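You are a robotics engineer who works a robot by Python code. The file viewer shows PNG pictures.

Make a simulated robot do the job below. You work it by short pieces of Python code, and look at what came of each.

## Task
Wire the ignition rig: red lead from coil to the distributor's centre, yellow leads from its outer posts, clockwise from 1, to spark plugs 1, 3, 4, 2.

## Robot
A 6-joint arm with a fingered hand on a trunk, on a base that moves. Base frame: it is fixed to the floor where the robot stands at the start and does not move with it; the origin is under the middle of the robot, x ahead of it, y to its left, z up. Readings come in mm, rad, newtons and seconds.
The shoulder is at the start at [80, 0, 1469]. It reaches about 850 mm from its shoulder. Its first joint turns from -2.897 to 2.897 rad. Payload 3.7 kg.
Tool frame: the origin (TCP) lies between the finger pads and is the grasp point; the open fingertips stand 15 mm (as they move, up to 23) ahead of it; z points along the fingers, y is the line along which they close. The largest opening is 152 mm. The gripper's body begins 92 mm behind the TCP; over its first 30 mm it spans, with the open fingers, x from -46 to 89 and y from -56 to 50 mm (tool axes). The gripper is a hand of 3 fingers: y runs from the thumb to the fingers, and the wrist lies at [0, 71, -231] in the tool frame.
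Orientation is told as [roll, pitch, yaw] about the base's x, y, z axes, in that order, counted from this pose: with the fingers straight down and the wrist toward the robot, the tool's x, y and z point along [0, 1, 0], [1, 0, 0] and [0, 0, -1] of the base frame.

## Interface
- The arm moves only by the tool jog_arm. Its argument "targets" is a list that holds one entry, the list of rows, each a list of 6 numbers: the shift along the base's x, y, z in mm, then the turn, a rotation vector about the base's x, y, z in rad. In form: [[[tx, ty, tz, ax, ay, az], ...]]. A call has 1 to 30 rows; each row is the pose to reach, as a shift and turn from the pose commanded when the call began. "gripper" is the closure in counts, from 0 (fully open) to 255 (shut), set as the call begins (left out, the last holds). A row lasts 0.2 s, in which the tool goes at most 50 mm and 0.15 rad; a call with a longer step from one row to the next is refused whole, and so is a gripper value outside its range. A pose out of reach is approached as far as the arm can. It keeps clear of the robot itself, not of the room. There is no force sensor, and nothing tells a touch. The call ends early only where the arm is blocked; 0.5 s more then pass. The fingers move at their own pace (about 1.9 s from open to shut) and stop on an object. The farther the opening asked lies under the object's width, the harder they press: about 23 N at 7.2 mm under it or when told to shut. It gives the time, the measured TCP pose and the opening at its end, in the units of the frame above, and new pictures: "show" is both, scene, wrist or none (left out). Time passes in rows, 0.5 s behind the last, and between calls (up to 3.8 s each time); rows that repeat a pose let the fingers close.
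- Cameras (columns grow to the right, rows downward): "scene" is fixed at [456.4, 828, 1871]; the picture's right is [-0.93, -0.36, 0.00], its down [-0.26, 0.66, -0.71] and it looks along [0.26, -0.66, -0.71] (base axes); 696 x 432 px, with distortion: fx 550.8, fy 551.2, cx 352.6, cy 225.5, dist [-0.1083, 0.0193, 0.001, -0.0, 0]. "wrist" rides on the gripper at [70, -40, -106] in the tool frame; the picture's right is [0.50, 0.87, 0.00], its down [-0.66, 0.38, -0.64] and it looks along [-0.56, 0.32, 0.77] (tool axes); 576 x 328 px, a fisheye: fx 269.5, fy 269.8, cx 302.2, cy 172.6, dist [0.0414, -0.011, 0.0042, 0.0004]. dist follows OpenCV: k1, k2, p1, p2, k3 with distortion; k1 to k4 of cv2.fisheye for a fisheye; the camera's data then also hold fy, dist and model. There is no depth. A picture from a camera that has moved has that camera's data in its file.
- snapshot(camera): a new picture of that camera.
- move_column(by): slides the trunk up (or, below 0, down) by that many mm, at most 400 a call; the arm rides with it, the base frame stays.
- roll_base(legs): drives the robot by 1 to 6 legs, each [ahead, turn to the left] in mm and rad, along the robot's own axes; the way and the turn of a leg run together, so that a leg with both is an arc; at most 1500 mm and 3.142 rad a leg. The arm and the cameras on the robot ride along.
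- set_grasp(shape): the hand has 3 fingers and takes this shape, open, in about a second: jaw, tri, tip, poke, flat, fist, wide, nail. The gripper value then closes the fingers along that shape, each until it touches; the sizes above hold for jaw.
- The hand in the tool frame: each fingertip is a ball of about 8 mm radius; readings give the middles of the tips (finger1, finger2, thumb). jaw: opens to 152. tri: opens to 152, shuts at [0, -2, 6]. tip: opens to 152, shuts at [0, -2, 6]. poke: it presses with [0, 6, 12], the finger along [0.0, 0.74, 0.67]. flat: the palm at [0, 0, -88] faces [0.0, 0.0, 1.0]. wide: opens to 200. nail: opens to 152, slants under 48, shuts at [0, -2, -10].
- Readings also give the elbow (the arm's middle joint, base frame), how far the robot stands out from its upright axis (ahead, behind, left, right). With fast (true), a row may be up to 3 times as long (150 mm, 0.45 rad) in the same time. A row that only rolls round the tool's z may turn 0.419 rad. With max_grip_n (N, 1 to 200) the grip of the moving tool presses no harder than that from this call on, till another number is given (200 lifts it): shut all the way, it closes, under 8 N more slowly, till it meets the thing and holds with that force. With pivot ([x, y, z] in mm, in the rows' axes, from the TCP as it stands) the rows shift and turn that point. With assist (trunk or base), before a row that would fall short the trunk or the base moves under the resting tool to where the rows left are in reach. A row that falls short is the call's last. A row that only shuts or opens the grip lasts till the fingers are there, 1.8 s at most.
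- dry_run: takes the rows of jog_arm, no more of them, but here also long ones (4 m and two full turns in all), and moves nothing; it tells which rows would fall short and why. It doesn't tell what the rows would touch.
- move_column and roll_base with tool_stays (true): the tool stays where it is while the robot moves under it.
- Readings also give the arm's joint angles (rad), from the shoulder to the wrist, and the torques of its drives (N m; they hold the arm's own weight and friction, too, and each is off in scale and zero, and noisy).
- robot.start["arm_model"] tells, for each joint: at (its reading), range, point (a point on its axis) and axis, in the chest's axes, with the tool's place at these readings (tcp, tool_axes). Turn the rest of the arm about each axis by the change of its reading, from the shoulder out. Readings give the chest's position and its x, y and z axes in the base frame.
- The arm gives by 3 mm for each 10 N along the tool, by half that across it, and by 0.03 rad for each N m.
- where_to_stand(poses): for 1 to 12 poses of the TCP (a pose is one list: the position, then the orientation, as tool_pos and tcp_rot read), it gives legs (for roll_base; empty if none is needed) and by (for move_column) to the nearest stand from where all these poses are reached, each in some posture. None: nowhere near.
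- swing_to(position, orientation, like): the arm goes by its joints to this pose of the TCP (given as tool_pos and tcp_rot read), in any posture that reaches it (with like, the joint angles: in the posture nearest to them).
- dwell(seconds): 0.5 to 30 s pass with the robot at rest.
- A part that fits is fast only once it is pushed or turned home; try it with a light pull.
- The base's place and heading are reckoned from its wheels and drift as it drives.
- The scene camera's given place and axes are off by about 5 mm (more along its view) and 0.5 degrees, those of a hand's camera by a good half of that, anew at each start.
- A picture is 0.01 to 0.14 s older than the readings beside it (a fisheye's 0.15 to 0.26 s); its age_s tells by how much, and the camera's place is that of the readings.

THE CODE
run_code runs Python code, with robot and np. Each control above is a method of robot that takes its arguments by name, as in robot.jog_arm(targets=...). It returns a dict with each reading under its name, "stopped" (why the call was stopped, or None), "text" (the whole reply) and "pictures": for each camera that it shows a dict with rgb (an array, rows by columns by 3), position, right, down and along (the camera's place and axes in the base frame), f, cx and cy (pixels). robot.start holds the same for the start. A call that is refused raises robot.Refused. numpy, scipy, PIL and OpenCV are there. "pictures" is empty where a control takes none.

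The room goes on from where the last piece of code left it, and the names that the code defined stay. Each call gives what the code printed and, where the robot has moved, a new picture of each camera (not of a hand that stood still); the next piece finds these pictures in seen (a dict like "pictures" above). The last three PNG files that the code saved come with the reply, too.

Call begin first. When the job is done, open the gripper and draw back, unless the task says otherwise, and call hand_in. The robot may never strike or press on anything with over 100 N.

Request:
begin()

```text
The code runs in /workdir/runs/start0.
t: 0.0
tool_pos: [331.2, -0.3, 797.4]
tcp_rot: [0.0, -0.003, 0.001]
finger_gap: 152.1
shape: jaw
fingertips: [[73.4, 42.2, 6.7], [-73.4, 41.9, 6.1], [0.7, -83.7, 5.9]]
joint angles: [0.0, 0.129, 0.0, 1.161, 0.0, -1.988, 0.0]
joint torques: [-0.37, 6.29, -0.15, 3.97, 0.0, -0.6, -0.04]
elbow: [158.2, -1.0, 1134.9]
trunk travel left (down, up): [-829.0, 11.0]
robot x, y, heading: [-0.9, -0.0, -0.003]
stands out: [451.0, 268.0, 304.0, 304.0]
chest position: [-0.5, 0.5, 1469.7]
chest axes: [[1.0, 0.0, 0.0], [0.0, 1.0, 0.0], [0.0, 0.0, 1.0]]
at 0 s; pictures: scene, wrist
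```

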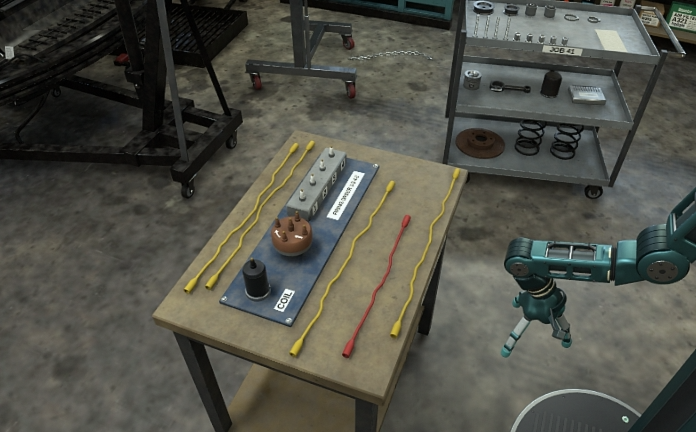

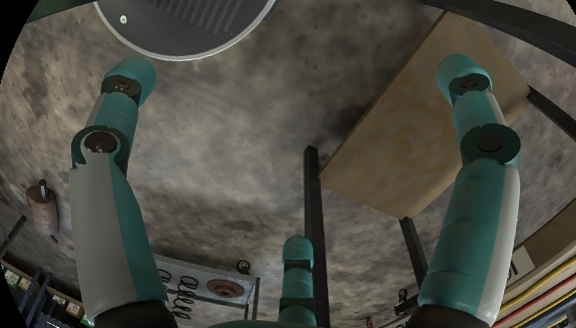

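```python
import numpy as np, cv2
from PIL import Image
s=robot.start
for k,v in s.items():
    if k not in('pictures',): print(k,v)
for c,p in s['pictures'].items():
    print(c,{k:v for k,v in p.items() if k!='rgb'})
im=s['pictures']['scene']['rgb']
Image.fromarray(im[110:400,140:490]).resize((1400,1160),Image.LANCZOS).save('a.png')
```

```text
stopped None
text t: 0.0
tool_pos: [331.2, -0.3, 797.4]
tcp_rot: [0.0, -0.003, 0.001]
finger_gap: 152.1
shape: jaw
fingertips: [[73.4, 42.2, 6.7], [-73.4, 41.9, 6.1], [0.7, -83.7, 5.9]]
joint angles: [0.0, 0.129, 0.0, 1.161, 0.0, -1.988, 0.0]
joint torques: [-0.37, 6.29, -0.15, 3.97, 0.0, -0.6, -0.04]
elbow: [158.2, -1.0, 1134.9]
trunk travel left (down, up): [-829.0, 11.0]
robot x, y, heading: [-0.9, -0.0, -0.003]
stands out: [451.0, 268.0, 304.0, 304.0]
chest position: [-0.5, 0.5, 1469.7]
chest axes: [[1.0, 0.0, 0.0], [0.0, 1.0, 0.0], [0.0, 0.0, 1.0]]
t 0.0
tool_pos [331.2, -0.3, 797.4]
tcp_rot [0.0, -0.003, 0.001]
finger_gap 152.1
shape jaw
fingertips [[73.4, 42.2, 6.7], [-73.4, 41.9, 6.1], [0.7, -83.7, 5.9]]
joint angles [0.0, 0.129, 0.0, 1.161, 0.0, -1.988, 0.0]
joint torques [-0.37, 6.29, -0.15, 3.97, 0.0, -0.6, -0.04]
elbow [158.2, -1.0, 1134.9]
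trunk travel left (down, up) [-829.0, 11.0]
robot x, y, heading [-0.9, -0.0, -0.003]
stands out [451.0, 268.0, 304.0, 304.0]
chest position [-0.5, 0.5, 1469.7]
chest axes [[1.0, 0.0, 0.0], [0.0, 1.0, 0.0], [0.0, 0.0, 1.0]]
arm_model {'at': [0.0, 0.12915, 0.0, 1.16012, -0.00017, -1.98741, -0.00017], 'range': [[-2.86234, 2.86234], [-1.15192, 2.16421], [0.0, 0.0], [0.03491, 2.56563], [-2.86234, 2.86234], [-2.00713, 0.95993], [-3.00197, 3.00197]], 'point': [[80.0, 0.0, 98.3], [80.0, 0.0, 0.1], [93.2, 0.0, -101.5], [158.7, 0.0, -333.9], [229.4, 0.0, -390.8], [400.4, 0.0, -440.3], [355.4, 0.0, -493.9]], 'axis': [[0.0, 0.0, -1.0], [0.0, -1.0, 0.0], [0.0, 0.0, 0.0], [0.0, -1.0, 0.0], [0.9607, 0.0, -0.2778], [0.0001, -1.0, 0.0002], [-0.6428, -0.0002, -0.7661]], 'slides': [False, False, False, False, False, False, False], 'tcp': [329.7, 0.0, -670.8], 'tool_axes': [[-0.0001, 1.0, -0.0001], [1.0, 0.0001, 0.0], [0.0, -0.0001, -1.0]]}
scene {'position': array([ 456.4,  828. , 1871. ]), 'right': array([-0.9313, -0.3641,  0.    ]), 'down': array([-0.2571,  0.6576, -0.7081]), 'along': array([ 0.2579, -0.6595, -0.7061]), 'f': 550.8, 'cx': 352.6, 'cy': 225.5, 'fy': 551.2, 'dist': array([-0.1083,  0.0193,  0.001 , -0.    ,  0.    ]), 'model': 'radial', 'age_s': 0.083}
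wrist {'position': array([288.1,  70.6, 904.8]), 'right': array([ 8.658e-01,  5.004e-01, -4.000e-04]), 'down': array([ 0.3836, -0.6633,  0.6426]), 'along': array([ 0.3213, -0.5565, -0.7662]), 'f': 269.5, 'cx': 302.2, 'cy': 172.6, 'fy': 269.8, 'dist': array([ 0.0414, -0.011 ,  0.0042,  0.0004]), 'model': 'fisheye', 'age_s': 0.203}
at 0 s; pictures: a.png
```

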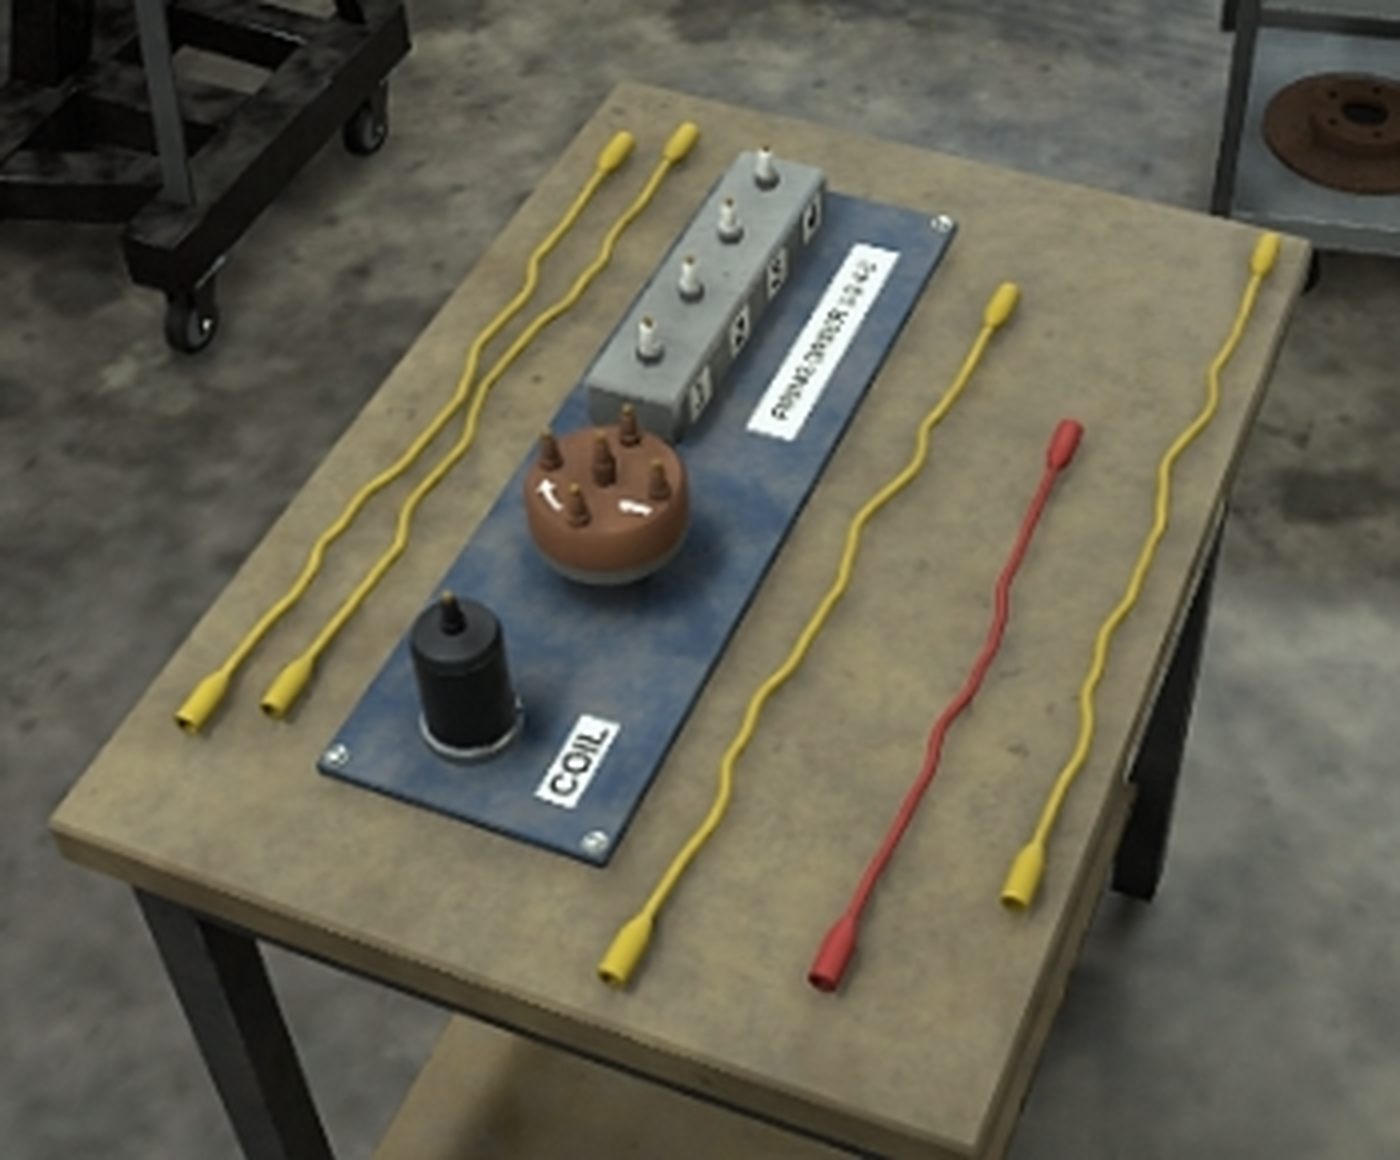

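```python
from scipy.spatial.transform import Rotation as Rot
np.set_printoptions(precision=2,suppress=True,linewidth=160)
def KD(p): return np.array([[p['f'],0,p['cx']],[0,p.get('fy',p['f']),p['cy']],[0,0,1.]]),np.array(p['dist'],float)
def CR(p): return np.array([p['right'],p['down'],p['along']],float).T
def ray(p,uv):
    K,D=KD(p); a=np.array(uv,float).reshape(-1,1,2)
    if p['model']=='fisheye': n=cv2.fisheye.undistortPoints(a,K,D)
    else: n=cv2.undistortPoints(a,K,D)
    n=n.reshape(-1,2); d=np.c_[n,np.ones(len(n))]@CR(p).T
    d/=np.linalg.norm(d,axis=1)[:,None]
    return d[0] if np.ndim(uv)==1 else d
def proj(p,X):
    K,D=KD(p); X_=np.array(X,float).reshape(-1,3); c=(X_-p['position'])@CR(p)
    if p['model']=='fisheye':
        r=np.hypot(c[:,0],c[:,1])+1e-12; th=np.arctan2(r,c[:,2]); td=th*(1+D[0]*th**2+D[1]*th**4+D[2]*th**6+D[3]*th**8)
        uv=np.c_[K[0,0]*td*c[:,0]/r+K[0,2],K[1,1]*td*c[:,1]/r+K[1,2]]
    else: uv=cv2.projectPoints(c.reshape(-1,1,3),np.zeros(3),np.zeros(3),K,D)[0].reshape(-1,2)
    return uv[0] if np.ndim(X)==1 else uv
def onz(p,uv,z):
    d=ray(p,uv); o=np.array(p['position'],float)
    if d.ndim==1: return o+d*(z-o[2])/d[2]
    return o+d*((z-o[2])/d[:,2])[:,None]
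def tri(obs):
    A=np.zeros((3,3));b=np.zeros(3)
    for p,uv in obs:
        d=ray(p,uv);M=np.eye(3)-np.outer(d,d);A+=M;b+=M@p['position']
    X=np.linalg.solve(A,b)
    return X,[np.round(proj(p,X)-uv,1) for p,uv in obs]
S0=s['pictures']['scene']
cs=[(152,316),(296,130),(467,171),(384,397)]
for z in (700,750,800,850,900): print(z,onz(S0,cs,z)[:,:2].round().tolist())
print(onz(S0,(423,334),0))
print(onz(S0,(592,196),0))
W0=s['pictures']['wrist']
print(onz(W0,(311,148),0),onz(W0,(406,220),0))
```

```text
700 [[1252.0, 239.0], [1258.0, -652.0], [620.0, -648.0], [612.0, 231.0]]
750 [[1218.0, 264.0], [1224.0, -588.0], [613.0, -585.0], [605.0, 256.0]]
800 [[1184.0, 289.0], [1189.0, -525.0], [606.0, -522.0], [599.0, 282.0]]
850 [[1150.0, 314.0], [1155.0, -462.0], [599.0, -459.0], [592.0, 307.0]]
900 [[1116.0, 339.0], [1121.0, -399.0], [592.0, -396.0], [586.0, 333.0]]
[ 649.47 -445.9     0.  ]
[   59.74 -1575.74     0.  ]
[ 633.12 -455.27    0.  ] [1329.18 -594.96    0.  ]
at 0 s; pictures: none, as the robot has not moved
```

```python
AM=s['arm_model']
AT=np.array(AM['at']);RNG=np.array(AM['range']);PT=np.array(AM['point']);AX=np.array(AM['axis'])
RT0=np.array([[0,1,0],[1,0,0],[0,0,-1.]]).T
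def rpy2R(r): return Rot.from_euler('xyz',r).as_matrix()@RT0
def R2rpy(R): return Rot.from_matrix(R@RT0.T).as_euler('xyz')
def fk(q,pts=False):
    R=np.eye(3);t=np.zeros(3);P=[];A=[]
    for i in range(7):
        P.append(R@PT[i]+t);A.append(R@AX[i])
        if i==2: continue
        Ri=Rot.from_rotvec(AX[i]/np.linalg.norm(AX[i])*(q[i]-AT[i])).as_matrix()
        t=R@(PT[i]-Ri@PT[i])+t;R=R@Ri
    p=R@np.array(AM['tcp'])+t;Rt=R@RT0
    return (p,Rt,np.array(P),np.array(A)) if pts else (p,Rt)
WR_T=RT0.T@(PT[5]-np.array(AM['tcp']))
L1=np.hypot(*(PT[3]-PT[1])[[0,2]]);L2=np.hypot(*(PT[5]-PT[3])[[0,2]])
a1=np.arctan2((PT[3]-PT[1])[2],(PT[3]-PT[1])[0]);a2=np.arctan2((PT[5]-PT[3])[2],(PT[5]-PT[3])[0])
def wrap(a): return (a+np.pi)%(2*np.pi)-np.pi
def RV(v): return Rot.from_rotvec(v).as_matrix()
def ik_chest(p,R):
    w=p+R@WR_T-PT[1]; out=[]
    q0=-np.arctan2(w[1],w[0]); r=np.hypot(w[0],w[1]); d=np.hypot(r,w[2])
    c=(d*d-L1*L1-L2*L2)/(2*L1*L2)
    if abs(c)>1: return out
    e=np.arccos(c); b1=np.arctan2(w[2],r)-np.arctan2(L2*np.sin(e),L1+L2*np.cos(e))
    q1=AT[1]+b1-a1; q3=AT[3]+e-(a2-a1)
    Rb=RV([0,0,-q0])@RV([0,-(q1-AT[1]+q3-AT[3]),0])
    M=Rb.T@R@RT0.T   # = R5 R6 R7
    u=AX[4]/np.linalg.norm(AX[4]);y=np.array([0,-1.,0]);v=AX[6]/np.linalg.norm(AX[6])
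    M2=M@RV(y*(AT[5]))  # zero-pitch form
    B=np.array([u,y,np.cross(u,y)]).T
    import warnings
    with warnings.catch_warnings():
        warnings.simplefilter('ignore')
        e3=Rot.from_matrix(B.T@M@RV(y*(-AT[5])).T@B).as_euler('XYX') if False else Rot.from_matrix(B.T@(M@RV(y*AT[5]))@B).as_euler('XYX')
    for sg in(0,1):
        a,b,c_=e3 if sg==0 else (wrap(e3[0]+np.pi),-e3[1],wrap(e3[2]+np.pi))
        out.append(np.array([q0,q1,0,q3,a,b,c_]))
    return out
def margin(q):
    m=np.minimum(q-RNG[:,0],RNG[:,1]-q); m[2]=9; return m.min()
q=np.array([.3,.5,0,1.0,.7,-1.2,.9]);p,R=fk(q);print(ik_chest(p,R),WR_T,L1,L2)
print(fk(s['joint angles']))
```

```text
[array([ 0.3 ,  0.5 ,  0.  ,  1.  , -2.44,  1.2 , -2.24]), array([ 0.3,  0.5,  0. ,  1. ,  0.7, -1.2,  0.9])] [   0.    70.7 -230.5] 343.1467470339767 264.08303618369735
(array([ 329.76,    0.03, -670.65]), array([[ 0.,  1.,  0.],
       [ 1., -0.,  0.],
       [ 0.,  0., -1.]]))
at 0 s; pictures: none, as the robot has not moved
```

```python
LAST=dict(s)
def upd(r):
    global LAST
    if 'tool_pos' in r: LAST=r
    if r.get('stopped'): print('STOPPED:',r['stopped'])
    return r
Z6=[0,0,0,0,0,0]
def grip(g,n=1,**k): return upd(robot.jog_arm(targets=[[Z6]*n],gripper=int(g),**k))
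FT={}
for sh in('jaw','tip','tri','nail'):
    upd(robot.set_grasp(shape=sh)); FT[sh]=[]
    for g in (100,160,190,210,225,240,255):
        r=grip(g); FT[sh].append((g,r['finger_gap'],r['fingertips'])); print(sh,g,r['finger_gap'],r['fingertips'])
print(r['text'])
```

```text
jaw 100 91.9 [[47.2, 26.9, 6.0], [-47.3, 26.5, 6.2], [0.2, -55.5, 6.6]]
jaw 160 56.1 [[30.5, 17.9, 6.2], [-31.5, 17.8, 6.6], [-0.2, -36.0, 6.9]]
jaw 190 39.1 [[21.2, 11.7, 5.0], [-20.8, 12.0, 5.0], [0.4, -25.3, 5.1]]
jaw 210 26.3 [[18.4, 9.4, 5.6], [-18.2, 9.7, 6.1], [0.1, -20.7, 6.1]]
jaw 225 17.3 [[8.8, 5.4, 2.3], [-8.8, 5.3, 2.8], [0.2, -12.9, 4.0]]
jaw 240 9.9 [[8.3, 4.6, 4.7], [-8.0, 3.8, 3.8], [0.1, -10.6, 4.2]]
jaw 255 0.1 [[5.5, 2.8, 5.3], [-6.3, 3.5, 4.5], [-0.5, -6.2, 6.0]]
tip 100 93.7 [[45.8, 27.5, 5.9], [-46.4, 26.9, 6.1], [0.3, -57.9, 5.6]]
tip 160 54.9 [[31.0, 17.3, 6.2], [-30.8, 18.2, 6.1], [0.3, -36.8, 6.2]]
tip 190 37.4 [[19.3, 10.7, 3.2], [-19.1, 10.9, 4.0], [0.4, -24.9, 5.0]]
tip 210 27.0 [[16.7, 9.7, 4.6], [-17.1, 10.6, 4.3], [-0.4, -21.3, 5.6]]
tip 225 18.5 [[13.1, 7.6, 4.7], [-12.8, 8.1, 5.3], [0.4, -17.5, 4.8]]
tip 240 10.2 [[6.0, 4.8, 3.0], [-6.7, 4.1, 3.4], [-0.5, -8.6, 4.4]]
tip 255 0.2 [[6.6, 2.7, 6.5], [-5.8, 2.9, 6.1], [0.0, -5.8, 5.6]]
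tri 100 92.0 [[46.9, 27.1, 6.9], [-47.3, 26.8, 6.0], [-0.2, -54.0, 5.6]]
tri 160 53.5 [[29.9, 16.4, 5.9], [-29.3, 16.9, 5.9], [0.1, -35.1, 5.7]]
tri 190 38.1 [[22.3, 13.5, 5.4], [-23.5, 12.9, 5.6], [-0.5, -27.5, 6.3]]
tri 210 26.0 [[17.8, 11.2, 6.2], [-17.8, 11.0, 6.3], [0.3, -20.8, 5.8]]
tri 225 16.0 [[12.3, 6.8, 4.6], [-12.0, 6.5, 5.4], [0.2, -14.7, 4.9]]
tri 240 8.4 [[8.2, 4.9, 5.1], [-7.9, 5.1, 5.0], [-0.2, -10.1, 5.7]]
tri 255 0.1 [[6.1, 3.2, 6.1], [-5.7, 3.2, 5.8], [0.4, -5.9, 6.3]]
nail 100 90.7 [[46.7, 26.4, 5.8], [-47.3, 26.4, 6.1], [-0.4, -53.6, 6.3]]
nail 160 56.5 [[31.8, 17.7, -3.3], [-32.1, 18.2, -4.1], [-0.1, -36.7, -4.3]]
nail 190 39.8 [[24.3, 13.6, -10.2], [-23.5, 14.1, -9.3], [-0.6, -29.5, -9.9]]
nail 210 26.3 [[18.3, 11.5, -9.5], [-17.5, 10.3, -10.3], [-0.5, -22.5, -10.0]]
nail 225 17.6 [[13.2, 7.8, -11.4], [-13.2, 7.5, -11.5], [-0.2, -16.9, -11.1]]
nail 240 8.8 [[8.9, 4.8, -12.0], [-9.3, 4.2, -11.4], [-0.7, -12.1, -9.9]]
nail 255 0.1 [[6.4, 3.2, -10.7], [-6.1, 2.7, -9.5], [0.8, -5.7, -11.9]]
t: 38.3
tool_pos: [331.2, -0.4, 797.4]
tcp_rot: [0.0, -0.003, 0.001]
finger_gap: 0.1
shape: nail
fingertips: [[6.4, 3.2, -10.7], [-6.1, 2.7, -9.5], [0.8, -5.7, -11.9]]
joint angles: [0.0, 0.129, 0.0, 1.161, 0.0, -1.988, 0.0]
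joint torques: [-0.37, 6.21, -0.2, 4.01, 0.02, -0.6, -0.05]
elbow: [158.2, -1.0, 1134.9]
joints allow a turn about the tool's z of: [2.967, -2.967]
trunk travel left (down, up): [-829.0, 11.0]
robot x, y, heading: [-0.9, -0.0, -0.003]
stands out: [451.0, 268.0, 304.0, 304.0]
chest position: [-0.5, 0.5, 1469.7]
chest axes: [[1.0, 0.0, 0.0], [0.0, 1.0, 0.0], [0.0, 0.0, 1.0]]
at 38 s; pictures: scene, wrist
```

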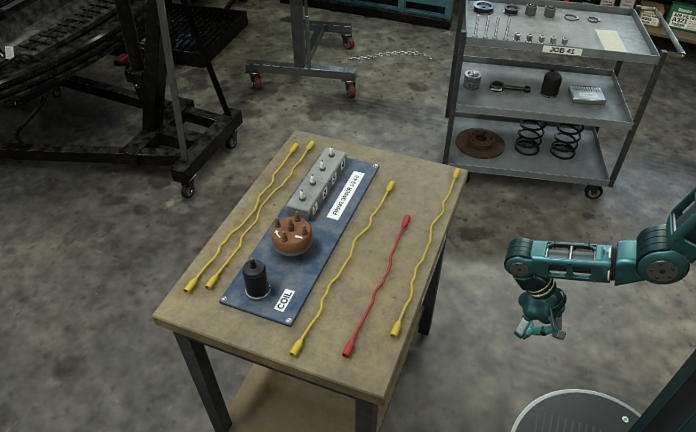

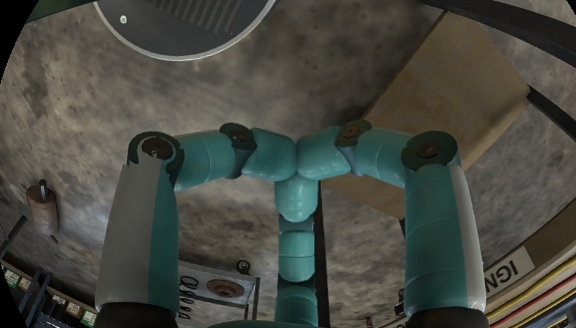

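```python
upd(robot.set_grasp(shape='jaw'))
def cur(r=None):
    r=r or LAST; return np.array(r['tool_pos'],float),rpy2R(r['tcp_rot'])
def chest(r=None):
    r=r or LAST; return np.array(r['chest position'],float),np.array(r['chest axes'],float).T
CMD=list(cur())
def sync():
    global CMD; CMD=list(cur())
def ik(p,R,ch=None):
    c,C=ch or chest(); return ik_chest(C.T@(np.array(p,float)-c),C.T@R)
def interp(p0,R0,p1,R1,ds=40,da=.12):
    rv=Rot.from_matrix(R1@R0.T).as_rotvec(); n=int(max(1,np.ceil(np.linalg.norm(p1-p0)/ds),np.ceil(np.linalg.norm(rv)/da)))
    return [(p0+(p1-p0)*i/n,RV(rv*i/n)@R0) for i in range(1,n+1)]
def path(wps,ds=40,da=.12,start=None):
    p0,R0=start or CMD;out=[]
    for p,R in wps:
        p=np.array(p,float);R=R0 if R is None else R
        out+=interp(p0,R0,p,R,ds,da);p0,R0=p,R
    return out
def check(P,q0=None,ch=None,verbose=False):
    q=np.array(LAST['joint angles'] if q0 is None else q0);mm=9;jump=0;Q=[]
    for i,(p,R) in enumerate(P):
        so=ik(p,R,ch)
        if not so: return -9,9,Q
        qn=min(so,key=lambda x:np.abs(x-q).sum());jump=max(jump,np.abs(qn-q).max());q=qn;mm=min(mm,margin(q));Q.append(q)
        if verbose: print(i,p,q,round(margin(q),2))
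    return mm,jump,Q
def run(P,g=None,show=None,force=False,**k):
    global CMD
    mm,jump,Q=check(P)
    if (mm<0.0 or jump>0.7) and not force: raise Exception(f'path bad margin {mm} jump {jump}')
    for i in range(0,len(P),30):
        ch=P[i:i+30];rows=[[*(p-CMD[0]),*Rot.from_matrix(R@CMD[1].T).as_rotvec()] for p,R in ch]
        kw=dict(k)
        if g is not None and i==0: kw['gripper']=int(g)
        if show and i+30>=len(P): kw['show']=show
        r=upd(robot.jog_arm(targets=[[[float(x) for x in row] for row in rows]],**kw))
        if r['stopped']:
            print(r['text']);sync();raise Exception('stopped')
        CMD=[ch[-1][0].copy(),ch[-1][1].copy()]
    return r
def go(p,R=None,ds=40,da=.12,**k): return run(path([(p,R)],ds,da),**k)
def err():
    p,R=cur();return p-CMD[0],Rot.from_matrix(R@CMD[1].T).as_rotvec()*1000
PICS={}
def snap(name=None,cam='wrist'):
    r=robot.snapshot(camera=cam);p=dict(r['pictures'][cam]);p['tool']=cur();p['tips']=np.array(LAST['fingertips'])
    if name: PICS[name]=p
    return p
def zoom(p,box=None,k=3,fn='a.png',marks=None,grid=True):
    im=p['rgb'];h,w=im.shape[:2];x0,y0,x1,y1=[int(v) for v in (box or (0,0,w,h))]
    x0=max(x0,0);y0=max(y0,0);x1=min(x1,w);y1=min(y1,h)
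    o=np.ascontiguousarray(cv2.resize(im[y0:y1,x0:x1],None,fx=k,fy=k,interpolation=cv2.INTER_CUBIC))
    if grid:
        st=10 if k>=6 else (20 if k>=3 else 50)
        for x in range((x0//st+1)*st,x1,st):
            X=int((x-x0+.5)*k);cv2.line(o,(X,0),(X,8),(255,255,255),1);cv2.putText(o,str(x),(X-12,20),0,.4,(255,255,255),1)
        for y in range((y0//st+1)*st,y1,st):
            Y=int((y-y0+.5)*k);cv2.line(o,(0,Y),(8,Y),(255,255,255),1);cv2.putText(o,str(y),(10,Y+4),0,.4,(255,255,255),1)
    for m in (marks if marks is not None else []):
        cv2.circle(o,(int((m[0]-x0+.5)*k),int((m[1]-y0+.5)*k)),2,(255,0,255),-1)
    if fn: Image.fromarray(o).save(fn)
    return o
CAMP=np.array([70,-40,-106.]);CAMA=np.array([-.56,.32,.77])
R1=rpy2R([0,-0.9,0])
P=path([([400,0,850],rpy2R([0,-0.4,0])),([480,0,1000],rpy2R([0,-0.8,0])),([560,0,1130],R1)])
print(check(P,verbose=True)[:2])
```

```text
0 [348.4   -0.22 810.55] [ 0.    0.09  0.    1.28 -0.   -1.97 -0.  ] 0.04
1 [365.6   -0.15 823.7 ] [ 0.    0.06  0.    1.39 -0.   -1.94 -0.  ] 0.06
2 [382.8   -0.08 836.85] [ 0.    0.02  0.    1.48 -0.   -1.91 -0.  ] 0.1
3 [400.   0. 850.] [ 0.   -0.    0.    1.56 -0.   -1.86 -0.  ] 0.15
4 [416.   0. 880.] [ 0.   -0.02  0.    1.68 -0.   -1.88 -0.  ] 0.13
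5 [432.   0. 910.] [ 0.   -0.03  0.    1.79 -0.   -1.9  -0.  ] 0.11
6 [448.   0. 940.] [ 0.   -0.03  0.    1.88 -0.   -1.91 -0.  ] 0.1
7 [464.   0. 970.] [ 0.   -0.02  0.    1.96  0.   -1.92 -0.  ] 0.09
8 [ 480.    0. 1000.] [ 0.   -0.    0.    2.03  0.   -1.92 -0.  ] 0.09
9 [ 500.     0.  1032.5] [ 0.    0.07  0.    2.06  0.   -2.   -0.  ] 0.0
10 [ 520.    0. 1065.] [ 0.    0.15  0.    2.08  0.   -2.08 -0.  ] -0.07
11 [ 540.     0.  1097.5] [ 0.    0.24  0.    2.09  0.   -2.15 -0.  ] -0.14
12 [ 560.    0. 1130.] [ 0.    0.33  0.    2.08  0.   -2.21 -0.  ] -0.2
(np.float64(-0.1991328750399659), np.float64(0.12243784469693031))
at 39 s; pictures: scene, wrist
```

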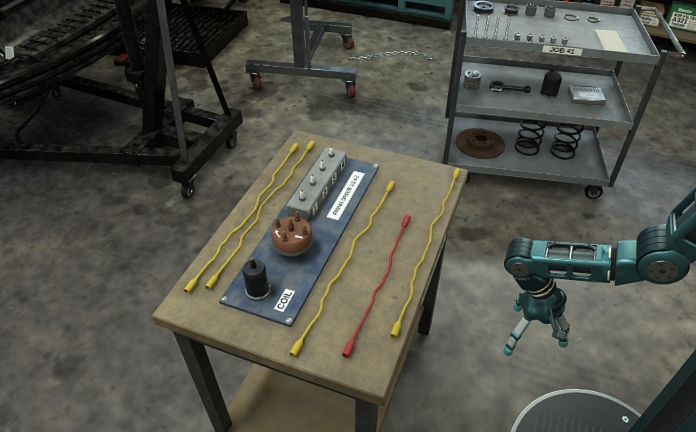

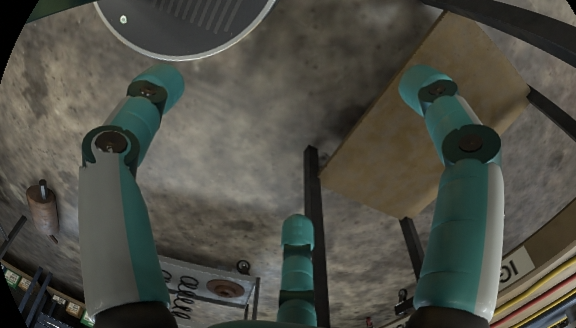

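```python
W=seen['wrist'];p,R=cur()
CAMR=R.T@CR(W);CAMP=R.T@(W['position']-p);print(CAMR,CAMP)
def campose(cp,tgt,roll):
    z=np.array(tgt,float)-cp;z/=np.linalg.norm(z)
    ref=np.array([0,-1.,0]);x=ref-z*(ref@z);x/=np.linalg.norm(x);y=np.cross(z,x)
    Rc=np.array([x,y,z]).T@RV([0,0,roll]);R=Rc@CAMR.T
    return np.array(cp,float)-R@CAMP,R
r=run(path([([400,0,850],rpy2R([0,-0.4,0])),([480,0,1000],rpy2R([0,-0.85,0])),([560,0,1100],rpy2R([0,-1.2,0]))]),g=0)
print(r['text'])
for roll in np.arange(-3.0,3.2,.4):
    p,R=campose(np.array([650,-50,1200.]),[800,-50,820],roll)
    print(round(roll,1),p,[(q,round(margin(q),2)) for q in ik(p,R) if margin(q)>0])
```

```text
[[ 0.5  -0.66 -0.56]
 [ 0.87  0.38  0.32]
 [ 0.   -0.64  0.77]] [  70.94  -42.71 -107.53]
t: 42.6
tool_pos: [559.8, -0.2, 1104.5]
tcp_rot: [0.008, -1.196, -0.01]
finger_gap: 151.6
shape: jaw
fingertips: [[73.1, 42.4, 7.1], [-72.1, 41.8, 5.9], [0.9, -83.7, 6.1]]
joint angles: [0.003, 0.066, 0.0, 2.122, 0.003, -1.689, 0.0]
joint torques: [-0.44, 6.21, -0.19, 5.29, 0.01, 0.71, -0.03]
elbow: [136.1, -1.8, 1132.3]
joints allow a turn about the tool's z of: [2.793, -2.793]
trunk travel left (down, up): [-829.0, 11.0]
robot x, y, heading: [-0.9, -0.0, -0.003]
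stands out: [592.0, 268.0, 304.0, 304.0]
chest position: [-0.5, 0.5, 1469.7]
chest axes: [[1.0, 0.0, 0.0], [0.0, 1.0, 0.0], [0.0, 0.0, 1.0]]
-3.0 [ 695.01  -47.37 1071.99] []
-2.6 [ 696.34  -45.58 1072.52] []
-2.2 [ 698.22  -44.49 1073.26] []
-1.8 [ 700.34  -44.27 1074.09] []
-1.4 [ 702.37  -44.95 1074.9 ] []
-1.0 [ 704.    -46.43 1075.54] []
-0.6 [ 704.96  -48.47 1075.92] [(array([ 0.4 ,  0.7 ,  0.  ,  0.8 ,  1.32, -1.51,  0.5 ]), np.float64(0.5))]
-0.2 [ 705.1   -50.76 1075.98] [(array([ 0.33,  0.45,  0.  ,  1.18,  1.39, -1.12,  0.78]), np.float64(0.89))]
0.2 [ 704.41  -52.93 1075.7 ] [(array([ 0.19,  0.32,  0.  ,  1.36, -1.82,  0.62, -2.11]), np.float64(0.34)), (array([ 0.19,  0.32,  0.  ,  1.36,  1.32, -0.62,  1.03]), np.float64(1.2))]
0.6 [ 702.98  -54.63 1075.14] [(array([ 0.02,  0.31,  0.  ,  1.39, -2.77,  0.15, -1.03]), np.float64(0.1)), (array([ 0.02,  0.31,  0.  ,  1.39,  0.37, -0.15,  2.11]), np.float64(0.9))]
1.0 [ 701.05  -55.6  1074.38] [(array([-0.14,  0.41,  0.  ,  1.26,  1.86,  0.49,  0.75]), np.float64(0.47)), (array([-0.14,  0.41,  0.  ,  1.26, -1.28, -0.49, -2.4 ]), np.float64(0.61))]
1.4 [ 698.92  -55.69 1073.54] [(array([-0.22,  0.63,  0.  ,  0.96,  1.72,  0.92,  1.07]), np.float64(0.04)), (array([-0.22,  0.63,  0.  ,  0.96, -1.42, -0.92, -2.07]), np.float64(0.93))]
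1.8 [ 696.93  -54.88 1072.75] []
2.2 [ 695.39  -53.3  1072.14] []
2.6 [ 694.54  -51.2  1071.81] []
3.0 [ 694.52  -48.91 1071.8 ] []
at 43 s; pictures: scene, wrist
```

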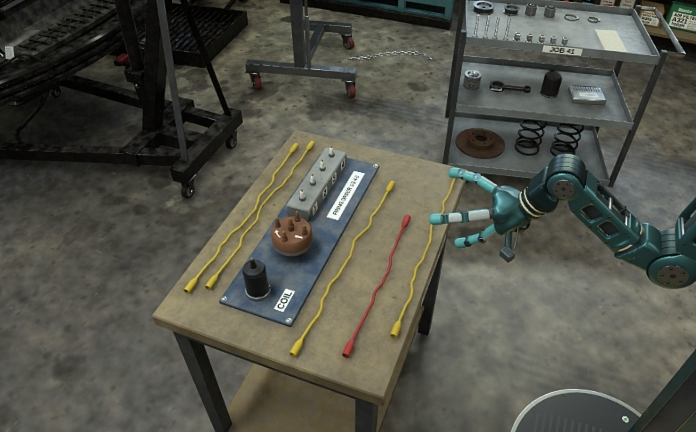

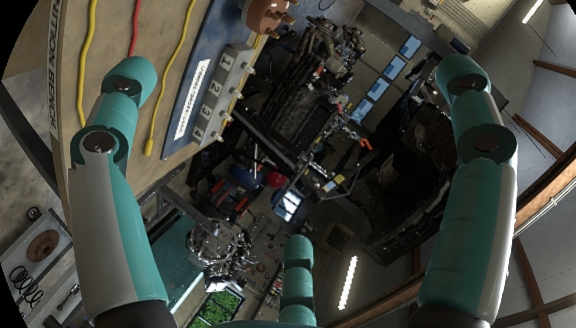

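```python
r=upd(robot.roll_base(legs=[[200,0]]));sync();print(r['text'])
def fkb(q,ch=None):
    c,C=ch or chest();p,R=fk(q);return C@p+c,C@R
def jpath(q1,q0=None,dq=.08):
    q0=np.array(LAST['joint angles'] if q0 is None else q0);q1=np.array(q1)
    n=int(max(2,np.ceil(np.abs(q1-q0).max()/dq)))
    while True:
        P=[fkb(q0+(q1-q0)*i/n) for i in range(0,n+1)]
        dd=max(np.linalg.norm(P[i+1][0]-P[i][0]) for i in range(n));da=max(Rot.from_matrix(P[i+1][1]@P[i][1].T).magnitude() for i in range(n))
        if dd<40 and da<.125: return P[1:]
        n=int(n*1.2)+1
def best(p,R,q0=None,ch=None):
    q0=np.array(LAST['joint angles'] if q0 is None else q0)
    so=[q for q in ik(p,R,ch) if margin(q)>0.02]
    return min(so,key=lambda x:np.abs(x-q0).sum()) if so else None
p,R=campose(np.array([800,-50,1200.]),[880,-50,820],-0.1)
q=best(p,R);print(q)
P=jpath(q);print(len(P),min(x[0][2] for x in P))
r=run(P);print(r['text'],err())
```

```text
t: 44.4
tool_pos: [750.9, 0.9, 1103.7]
tcp_rot: [0.008, -1.198, -0.009]
finger_gap: 151.6
shape: jaw
fingertips: [[73.1, 42.4, 7.1], [-72.1, 41.8, 5.9], [0.9, -83.7, 6.1]]
joint angles: [0.003, 0.065, 0.0, 2.122, 0.003, -1.689, 0.0]
joint torques: [-0.33, 6.46, -0.23, 5.45, 0.04, 0.67, -0.03]
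elbow: [331.5, -2.8, 1132.5]
trunk travel left (down, up): [-829.0, 11.0]
robot x, y, heading: [195.6, -1.5, 0.0]
stands out: [589.0, 268.0, 304.0, 304.0]
chest position: [190.8, 1.2, 1468.9]
chest axes: [[1.0, 0.0008, 0.0028], [-0.0008, 1.0, 0.0], [-0.0028, 0.0, 1.0]]
[ 0.34  0.27  0.    1.56  1.17 -1.15  1.2 ]
19 1068.3885884708213
t: 48.6
tool_pos: [837.0, -50.8, 1067.5]
tcp_rot: [0.841, 0.386, -1.811]
finger_gap: 151.6
shape: jaw
fingertips: [[73.1, 42.4, 7.1], [-72.1, 41.8, 5.9], [0.9, -83.7, 6.1]]
joint angles: [0.346, 0.274, 0.0, 1.557, 1.18, -1.147, 1.189]
joint torques: [-0.38, 9.4, -0.3, 6.05, 0.88, 0.49, -0.19]
elbow: [394.2, -40.2, 1150.6]
joints allow a turn about the tool's z of: [1.047, -4.712]
trunk travel left (down, up): [-829.0, 11.0]
robot x, y, heading: [195.7, -1.5, 0.0]
stands out: [693.0, 268.0, 304.0, 304.0]
chest position: [194.1, 1.7, 1468.8]
chest axes: [[1.0, 0.0008, -0.0002], [-0.0008, 1.0, 0.0002], [0.0002, -0.0002, 1.0]] (array([ 3.57,  0.49, -0.99]), array([ 3.72, -1.55,  4.09]))
at 49 s; pictures: scene, wrist
```

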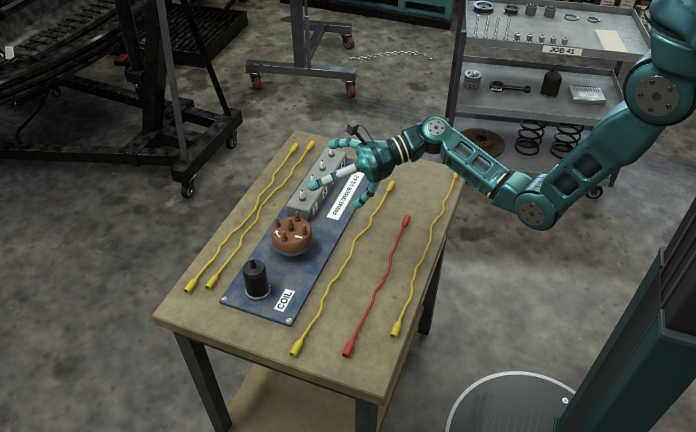

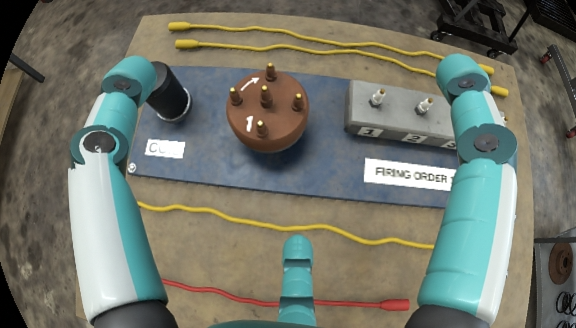

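```python
def dwell(t=.5): return upd(robot.dwell(seconds=t))
A=snap('v0')
def view(cp,tgt,roll,name=None,joint=False):
    p,R=campose(np.array(cp,float),tgt,roll)
    if joint: run(jpath(best(p,R)))
    else: go(p,R)
    dwell(.5);return snap(name)
B=view([800,100,1200],[900,100,820],-0.1,'v1')
C=view([800,-220,1200],[900,-220,820],0.2,'v2')
zoom(A,(120,0,480,200),4,'a.png');zoom(B,None,2.5,'b.png');zoom(C,None,2.5,'c.png')
```

```text
at 53 s; pictures: scene, wrist, a.png, b.png, c.png
```

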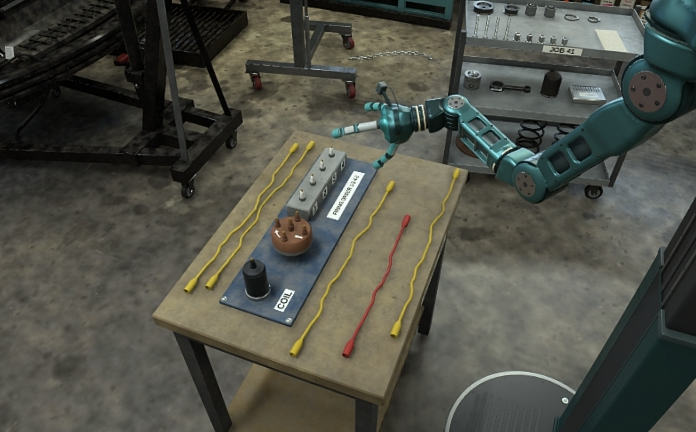

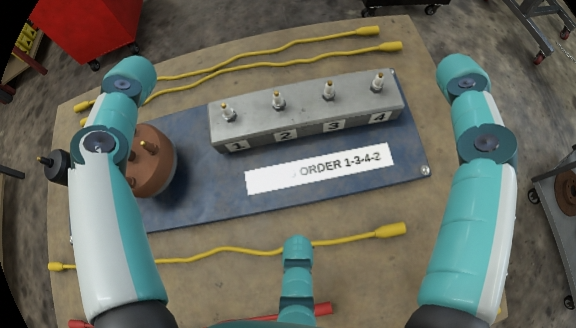

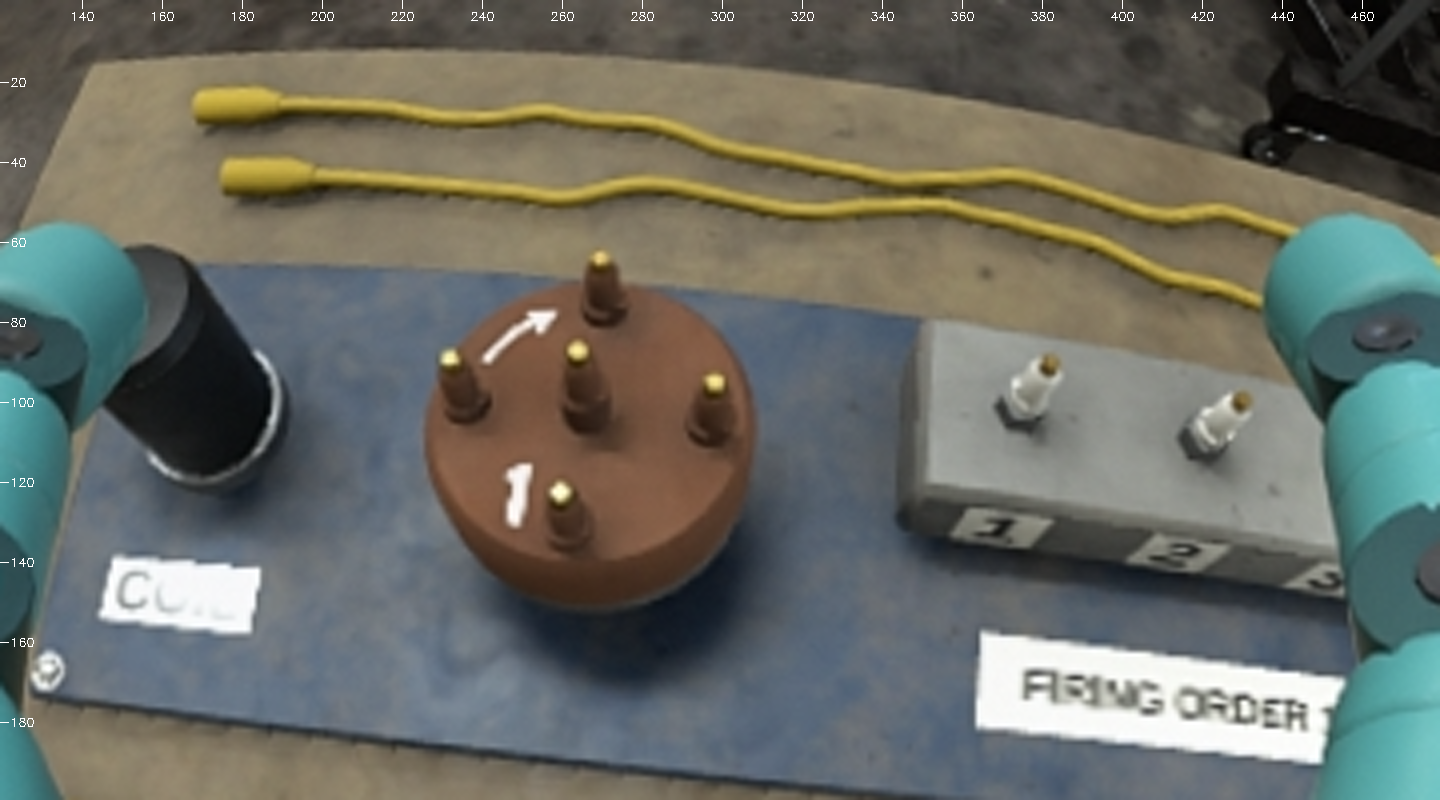

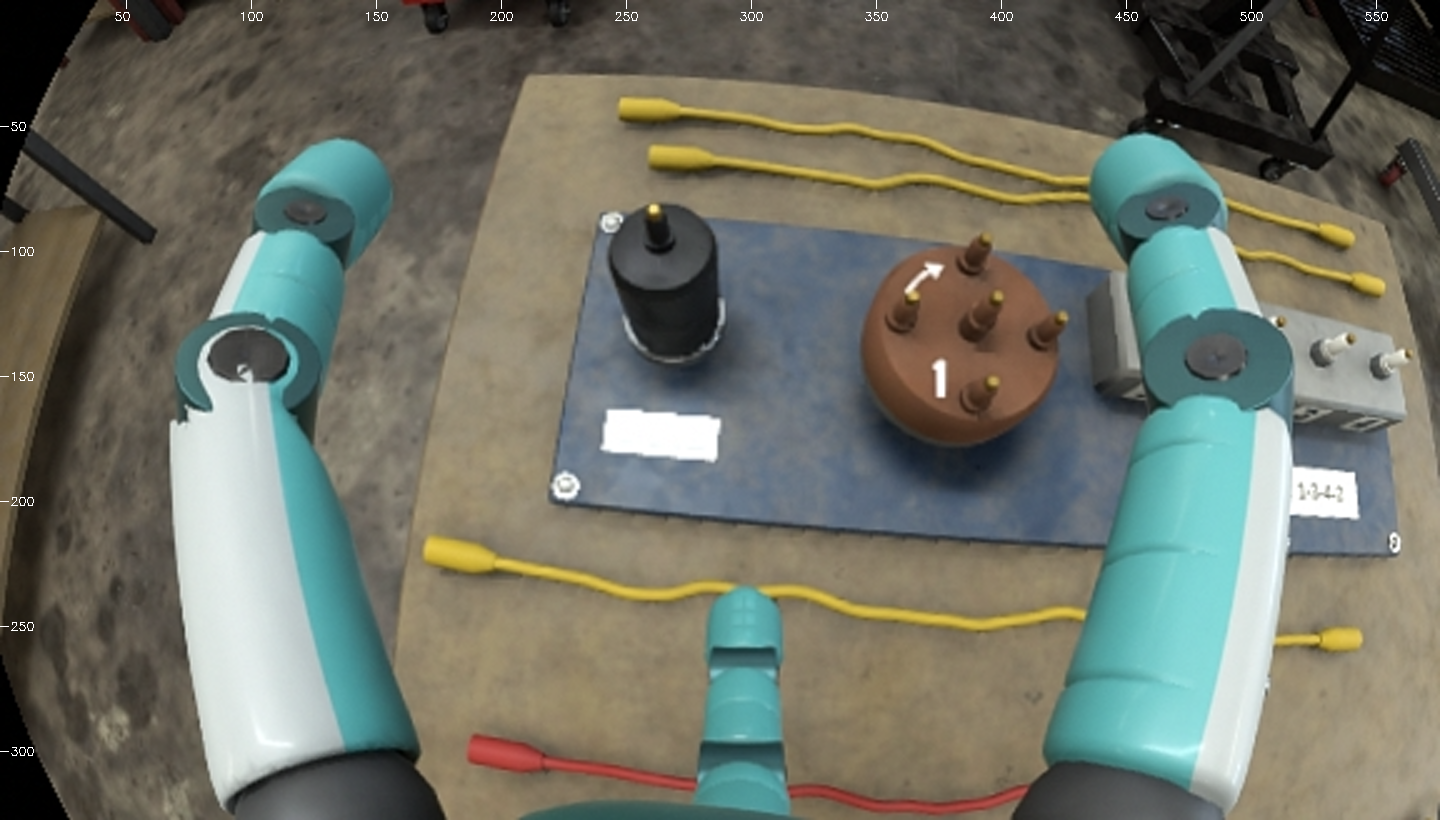

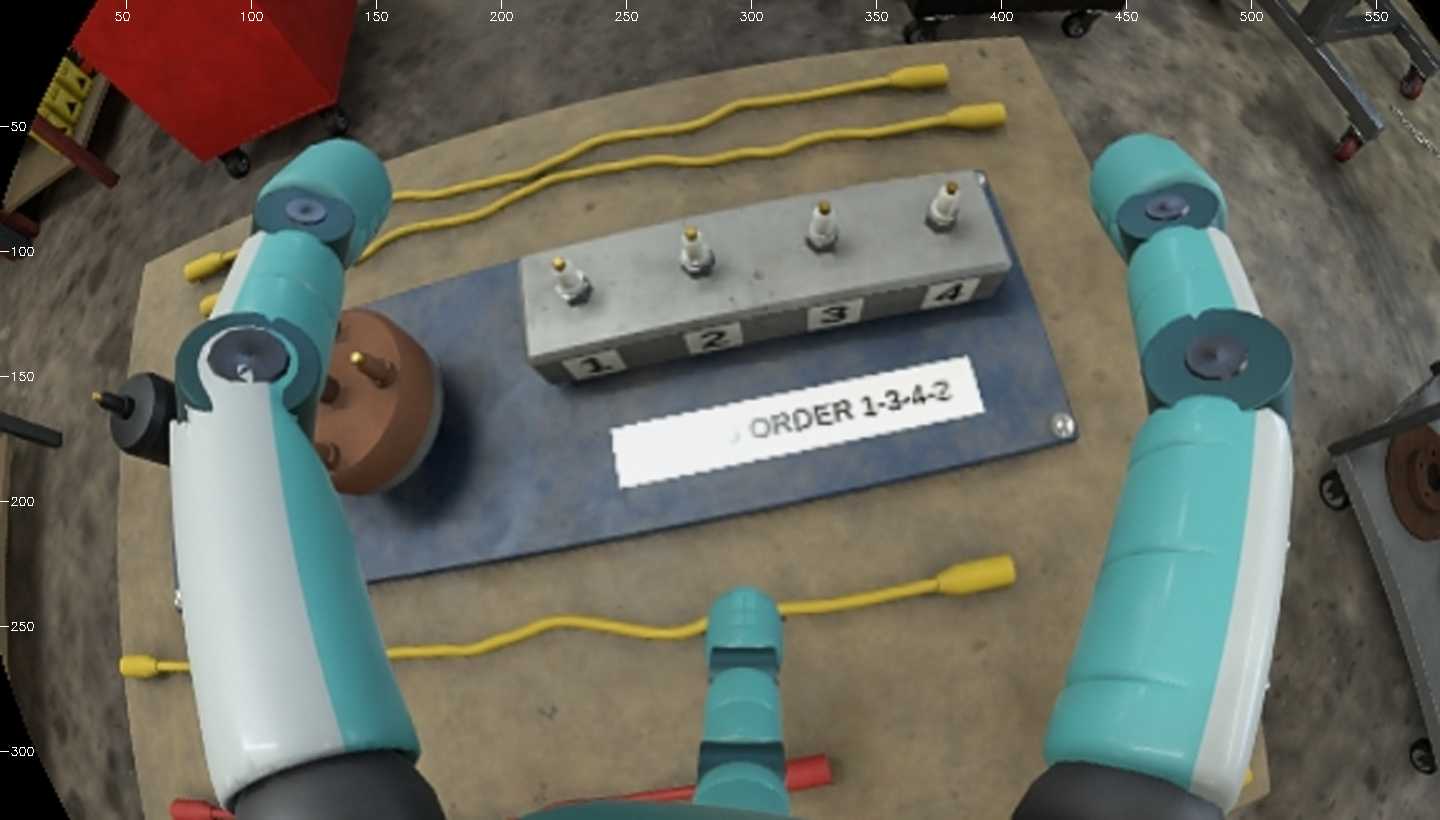

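```python
a=lambda x,y:(A,np.array([120+x/4-.5,y/4-.5]))
b=lambda x,y:(B,np.array([x/2.5-.5,y/2.5-.5]))
c=lambda x,y:(C,np.array([x/2.5-.5,y/2.5-.5]))
OBS={'coil':[b(654,210),c(98,398)],'dn':[a(561,492),b(992,384)],'dl':[a(449,357),b(912,297)],'df':[a(600,258),b(985,240)],'dr':[a(714,383),b(1061,317),c(357,358)],'dc':[a(577,349),b(996,297)],
'p1':[a(1049,364),c(558,264)],'p2':[a(1241,401),b(1280,322),c(690,233)],'p3':[b(1350,339),c(824,207)],'p4':[b(1407,355),c(951,188)],'sNL':[a(46,668),b(565,485)],'sNR':[b(1394,542),c(1063,425)],
'cFL':[a(92,64),b(527,75),c(146,265)],'cFR':[b(1385,222),c(1023,38)],
'f1L':[a(193,104),b(620,109),c(186,272)],'f2L':[a(221,177),b(650,157)],'f1R':[b(1354,238),c(947,75)],'f2R':[b(1384,288),c(1005,113)],'y2L':[b(425,550),c(121,666)],'y2R':[b(1361,639),c(1014,568)]}
X={}
for k,o in OBS.items():
    X[k],e=tri(o);print(k,X[k],np.array(e).tolist())
print([ (k,proj(S0,X[k])) for k in ('coil','dc','p4','y2L','sNL')])
```

```text
coil [963.46 154.43 948.95] [[-0.0, -0.1], [0.0, 0.1]]
dn [906.41  -1.77 931.88] [[-0.2, 1.9], [0.2, -1.8]]
dl [943.73  36.04 933.32] [[-0.2, 2.1], [0.3, -2.1]]
df [981.67  -1.39 930.7 ] [[-0.2, 2.0], [0.3, -1.9]]
dr [944.66 -38.87 930.52] [[-0.1, 0.9], [0.2, -1.2], [0.1, 0.3]]
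dc [944.94  -1.46 940.99] [[-0.2, 1.8], [0.3, -1.7]]
p1 [ 980.23 -141.41  907.21] [[0.1, -0.6], [0.1, 0.6]]
p2 [ 980.07 -209.58  906.4 ] [[0.5, -1.1], [-0.1, -0.3], [0.1, 1.5]]
p3 [ 981.05 -277.97  906.9 ] [[0.2, -0.7], [0.2, 0.9]]
p4 [ 981.39 -346.11  905.89] [[0.2, -0.7], [0.2, 1.0]]
sNL [855.9  198.09 855.45] [[-0.2, 1.8], [0.3, -2.0]]
sNR [ 861.72 -398.24  832.62] [[0.0, -0.4], [0.1, 0.6]]
cFL [1173.34  306.68  822.21] [[1.5, 3.2], [-0.5, -2.0], [-1.2, -0.8]]
cFR [1175.8  -495.08  820.26] [[-0.1, 0.4], [-0.0, -0.5]]
f1L [1125.05  219.    838.45] [[1.7, 2.8], [-0.6, -2.7], [-1.0, 0.1]]
f2L [1073.56  185.77  849.14] [[-0.1, 2.2], [0.3, -2.3]]
f1R [1124.92 -406.61  837.74] [[-0.1, 0.5], [-0.0, -0.6]]
f2R [1083.79 -436.95  836.4 ] [[0.0, -0.1], [0.0, 0.1]]
y2L [810.38 281.3  838.2 ] [[0.2, -1.2], [0.1, 0.9]]
y2R [ 789.5  -344.88  837.82] [[0.0, -0.6], [0.2, 0.8]]
[('coil', array([251.04, 261.17])), ('dc', array([289.33, 220.33])), ('p4', array([331.39, 148.23])), ('y2L', array([292.11, 355.69])), ('sNL', array([289.23, 315.35]))]
at 53 s; pictures: none, as the robot has not moved
```

```python
for P_ in (A,B,C):
    p,R=P_['tool'];print(R.T@(P_['position']-p),Rot.from_matrix(CAMR.T@R.T@CR(P_)).as_rotvec()*1000,P_['age_s'],p)
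p,R=cur(s);print(R.T@(W0['position']-p),Rot.from_matrix(CAMR.T@R.T@CR(W0)).as_rotvec()*1000)
p,R=cur();W=seen['wrist'];print(R.T@(W['position']-p),Rot.from_matrix(CAMR.T@R.T@CR(W)).as_rotvec()*1000)
r=robot.snapshot(camera='wrist');print(r['text'],r.keys())
r=dwell(1);print(r['text'],err(),fkb(r['joint angles'])[0])
```

```text
[  70.43  -40.26 -107.68] [-0.13  4.22  2.99] 0.215 [ 837.   -50.8 1067.5]
[  67.92  -41.14 -107.89] [-2.08 -0.64  0.32] 0.203 [ 843.2   98.6 1073.7]
[  67.96  -41.96 -105.7 ] [-2.68  2.6   3.7 ] 0.205 [ 839.  -226.  1069.1]
[  70.94  -42.71 -107.53] [-0.02  0.    0.04]
[  67.96  -41.96 -105.7 ] [-2.68  2.6   3.7 ]
taken dict_keys(['stopped', 'text', 'taken', 'pictures'])
t: 54.4
tool_pos: [839.1, -225.7, 1069.2]
tcp_rot: [0.864, 0.461, -2.091]
finger_gap: 151.6
shape: jaw
fingertips: [[73.1, 42.4, 7.1], [-72.1, 41.8, 5.9], [0.9, -83.7, 6.1]]
joint angles: [0.627, 0.4, 0.0, 1.318, 1.311, -1.082, 1.063]
joint torques: [-0.33, 11.59, -0.31, 5.8, 0.86, 0.26, -0.14]
elbow: [409.0, -96.2, 1168.2]
trunk travel left (down, up): [-829.0, 11.0]
robot x, y, heading: [195.7, -1.5, 0.0]
stands out: [700.0, 268.0, 304.0, 318.0]
chest position: [195.0, 1.9, 1468.5]
chest axes: [[1.0, 0.0008, 0.0], [-0.0008, 1.0, 0.0001], [0.0, -0.0001, 1.0]] (array([-0.21, -2.77, -0.93]), array([-3.75,  0.01,  6.52])) [ 840.01 -224.45 1069.9 ]
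at 54 s; pictures: scene, wrist
```

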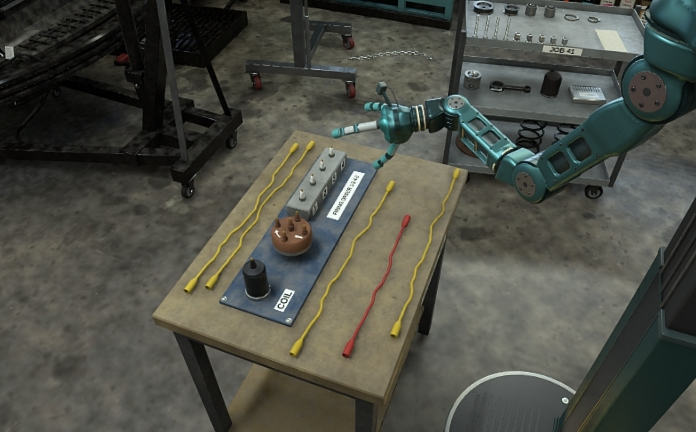

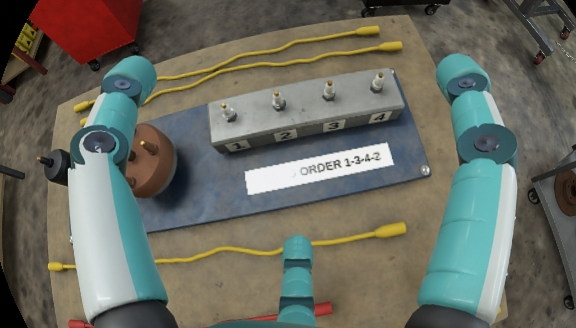

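```python
CAMP=np.array([69.3,-41.3,-107.]);CAMR=CAMR@np.eye(3)
ims=[];ims2=[]
for sh in('jaw','tip','tri'):
    upd(robot.set_grasp(shape=sh));grip(207);r=dwell(1.5);print(sh,r['finger_gap'],r['fingertips'])
    ims.append(zoom(snap(),(60,60,540,328),1.5,None,grid=False));ims2.append(zoom(snap(cam='scene'),(320,70,440,190),4,None,grid=False))
Image.fromarray(np.vstack(ims)).save('a.png');Image.fromarray(np.hstack(ims2)).save('b.png')
```

```text
jaw 28.0 [[20.1, 10.9, 6.4], [-19.6, 11.1, 5.7], [-0.3, -22.5, 5.6]]
tip 29.1 [[18.9, 11.3, 5.8], [-18.4, 11.1, 6.7], [0.1, -23.6, 6.8]]
tri 29.4 [[19.6, 10.6, 6.5], [-18.9, 11.1, 5.8], [0.4, -23.0, 5.6]]
at 70 s; pictures: scene, wrist, a.png, b.png
```

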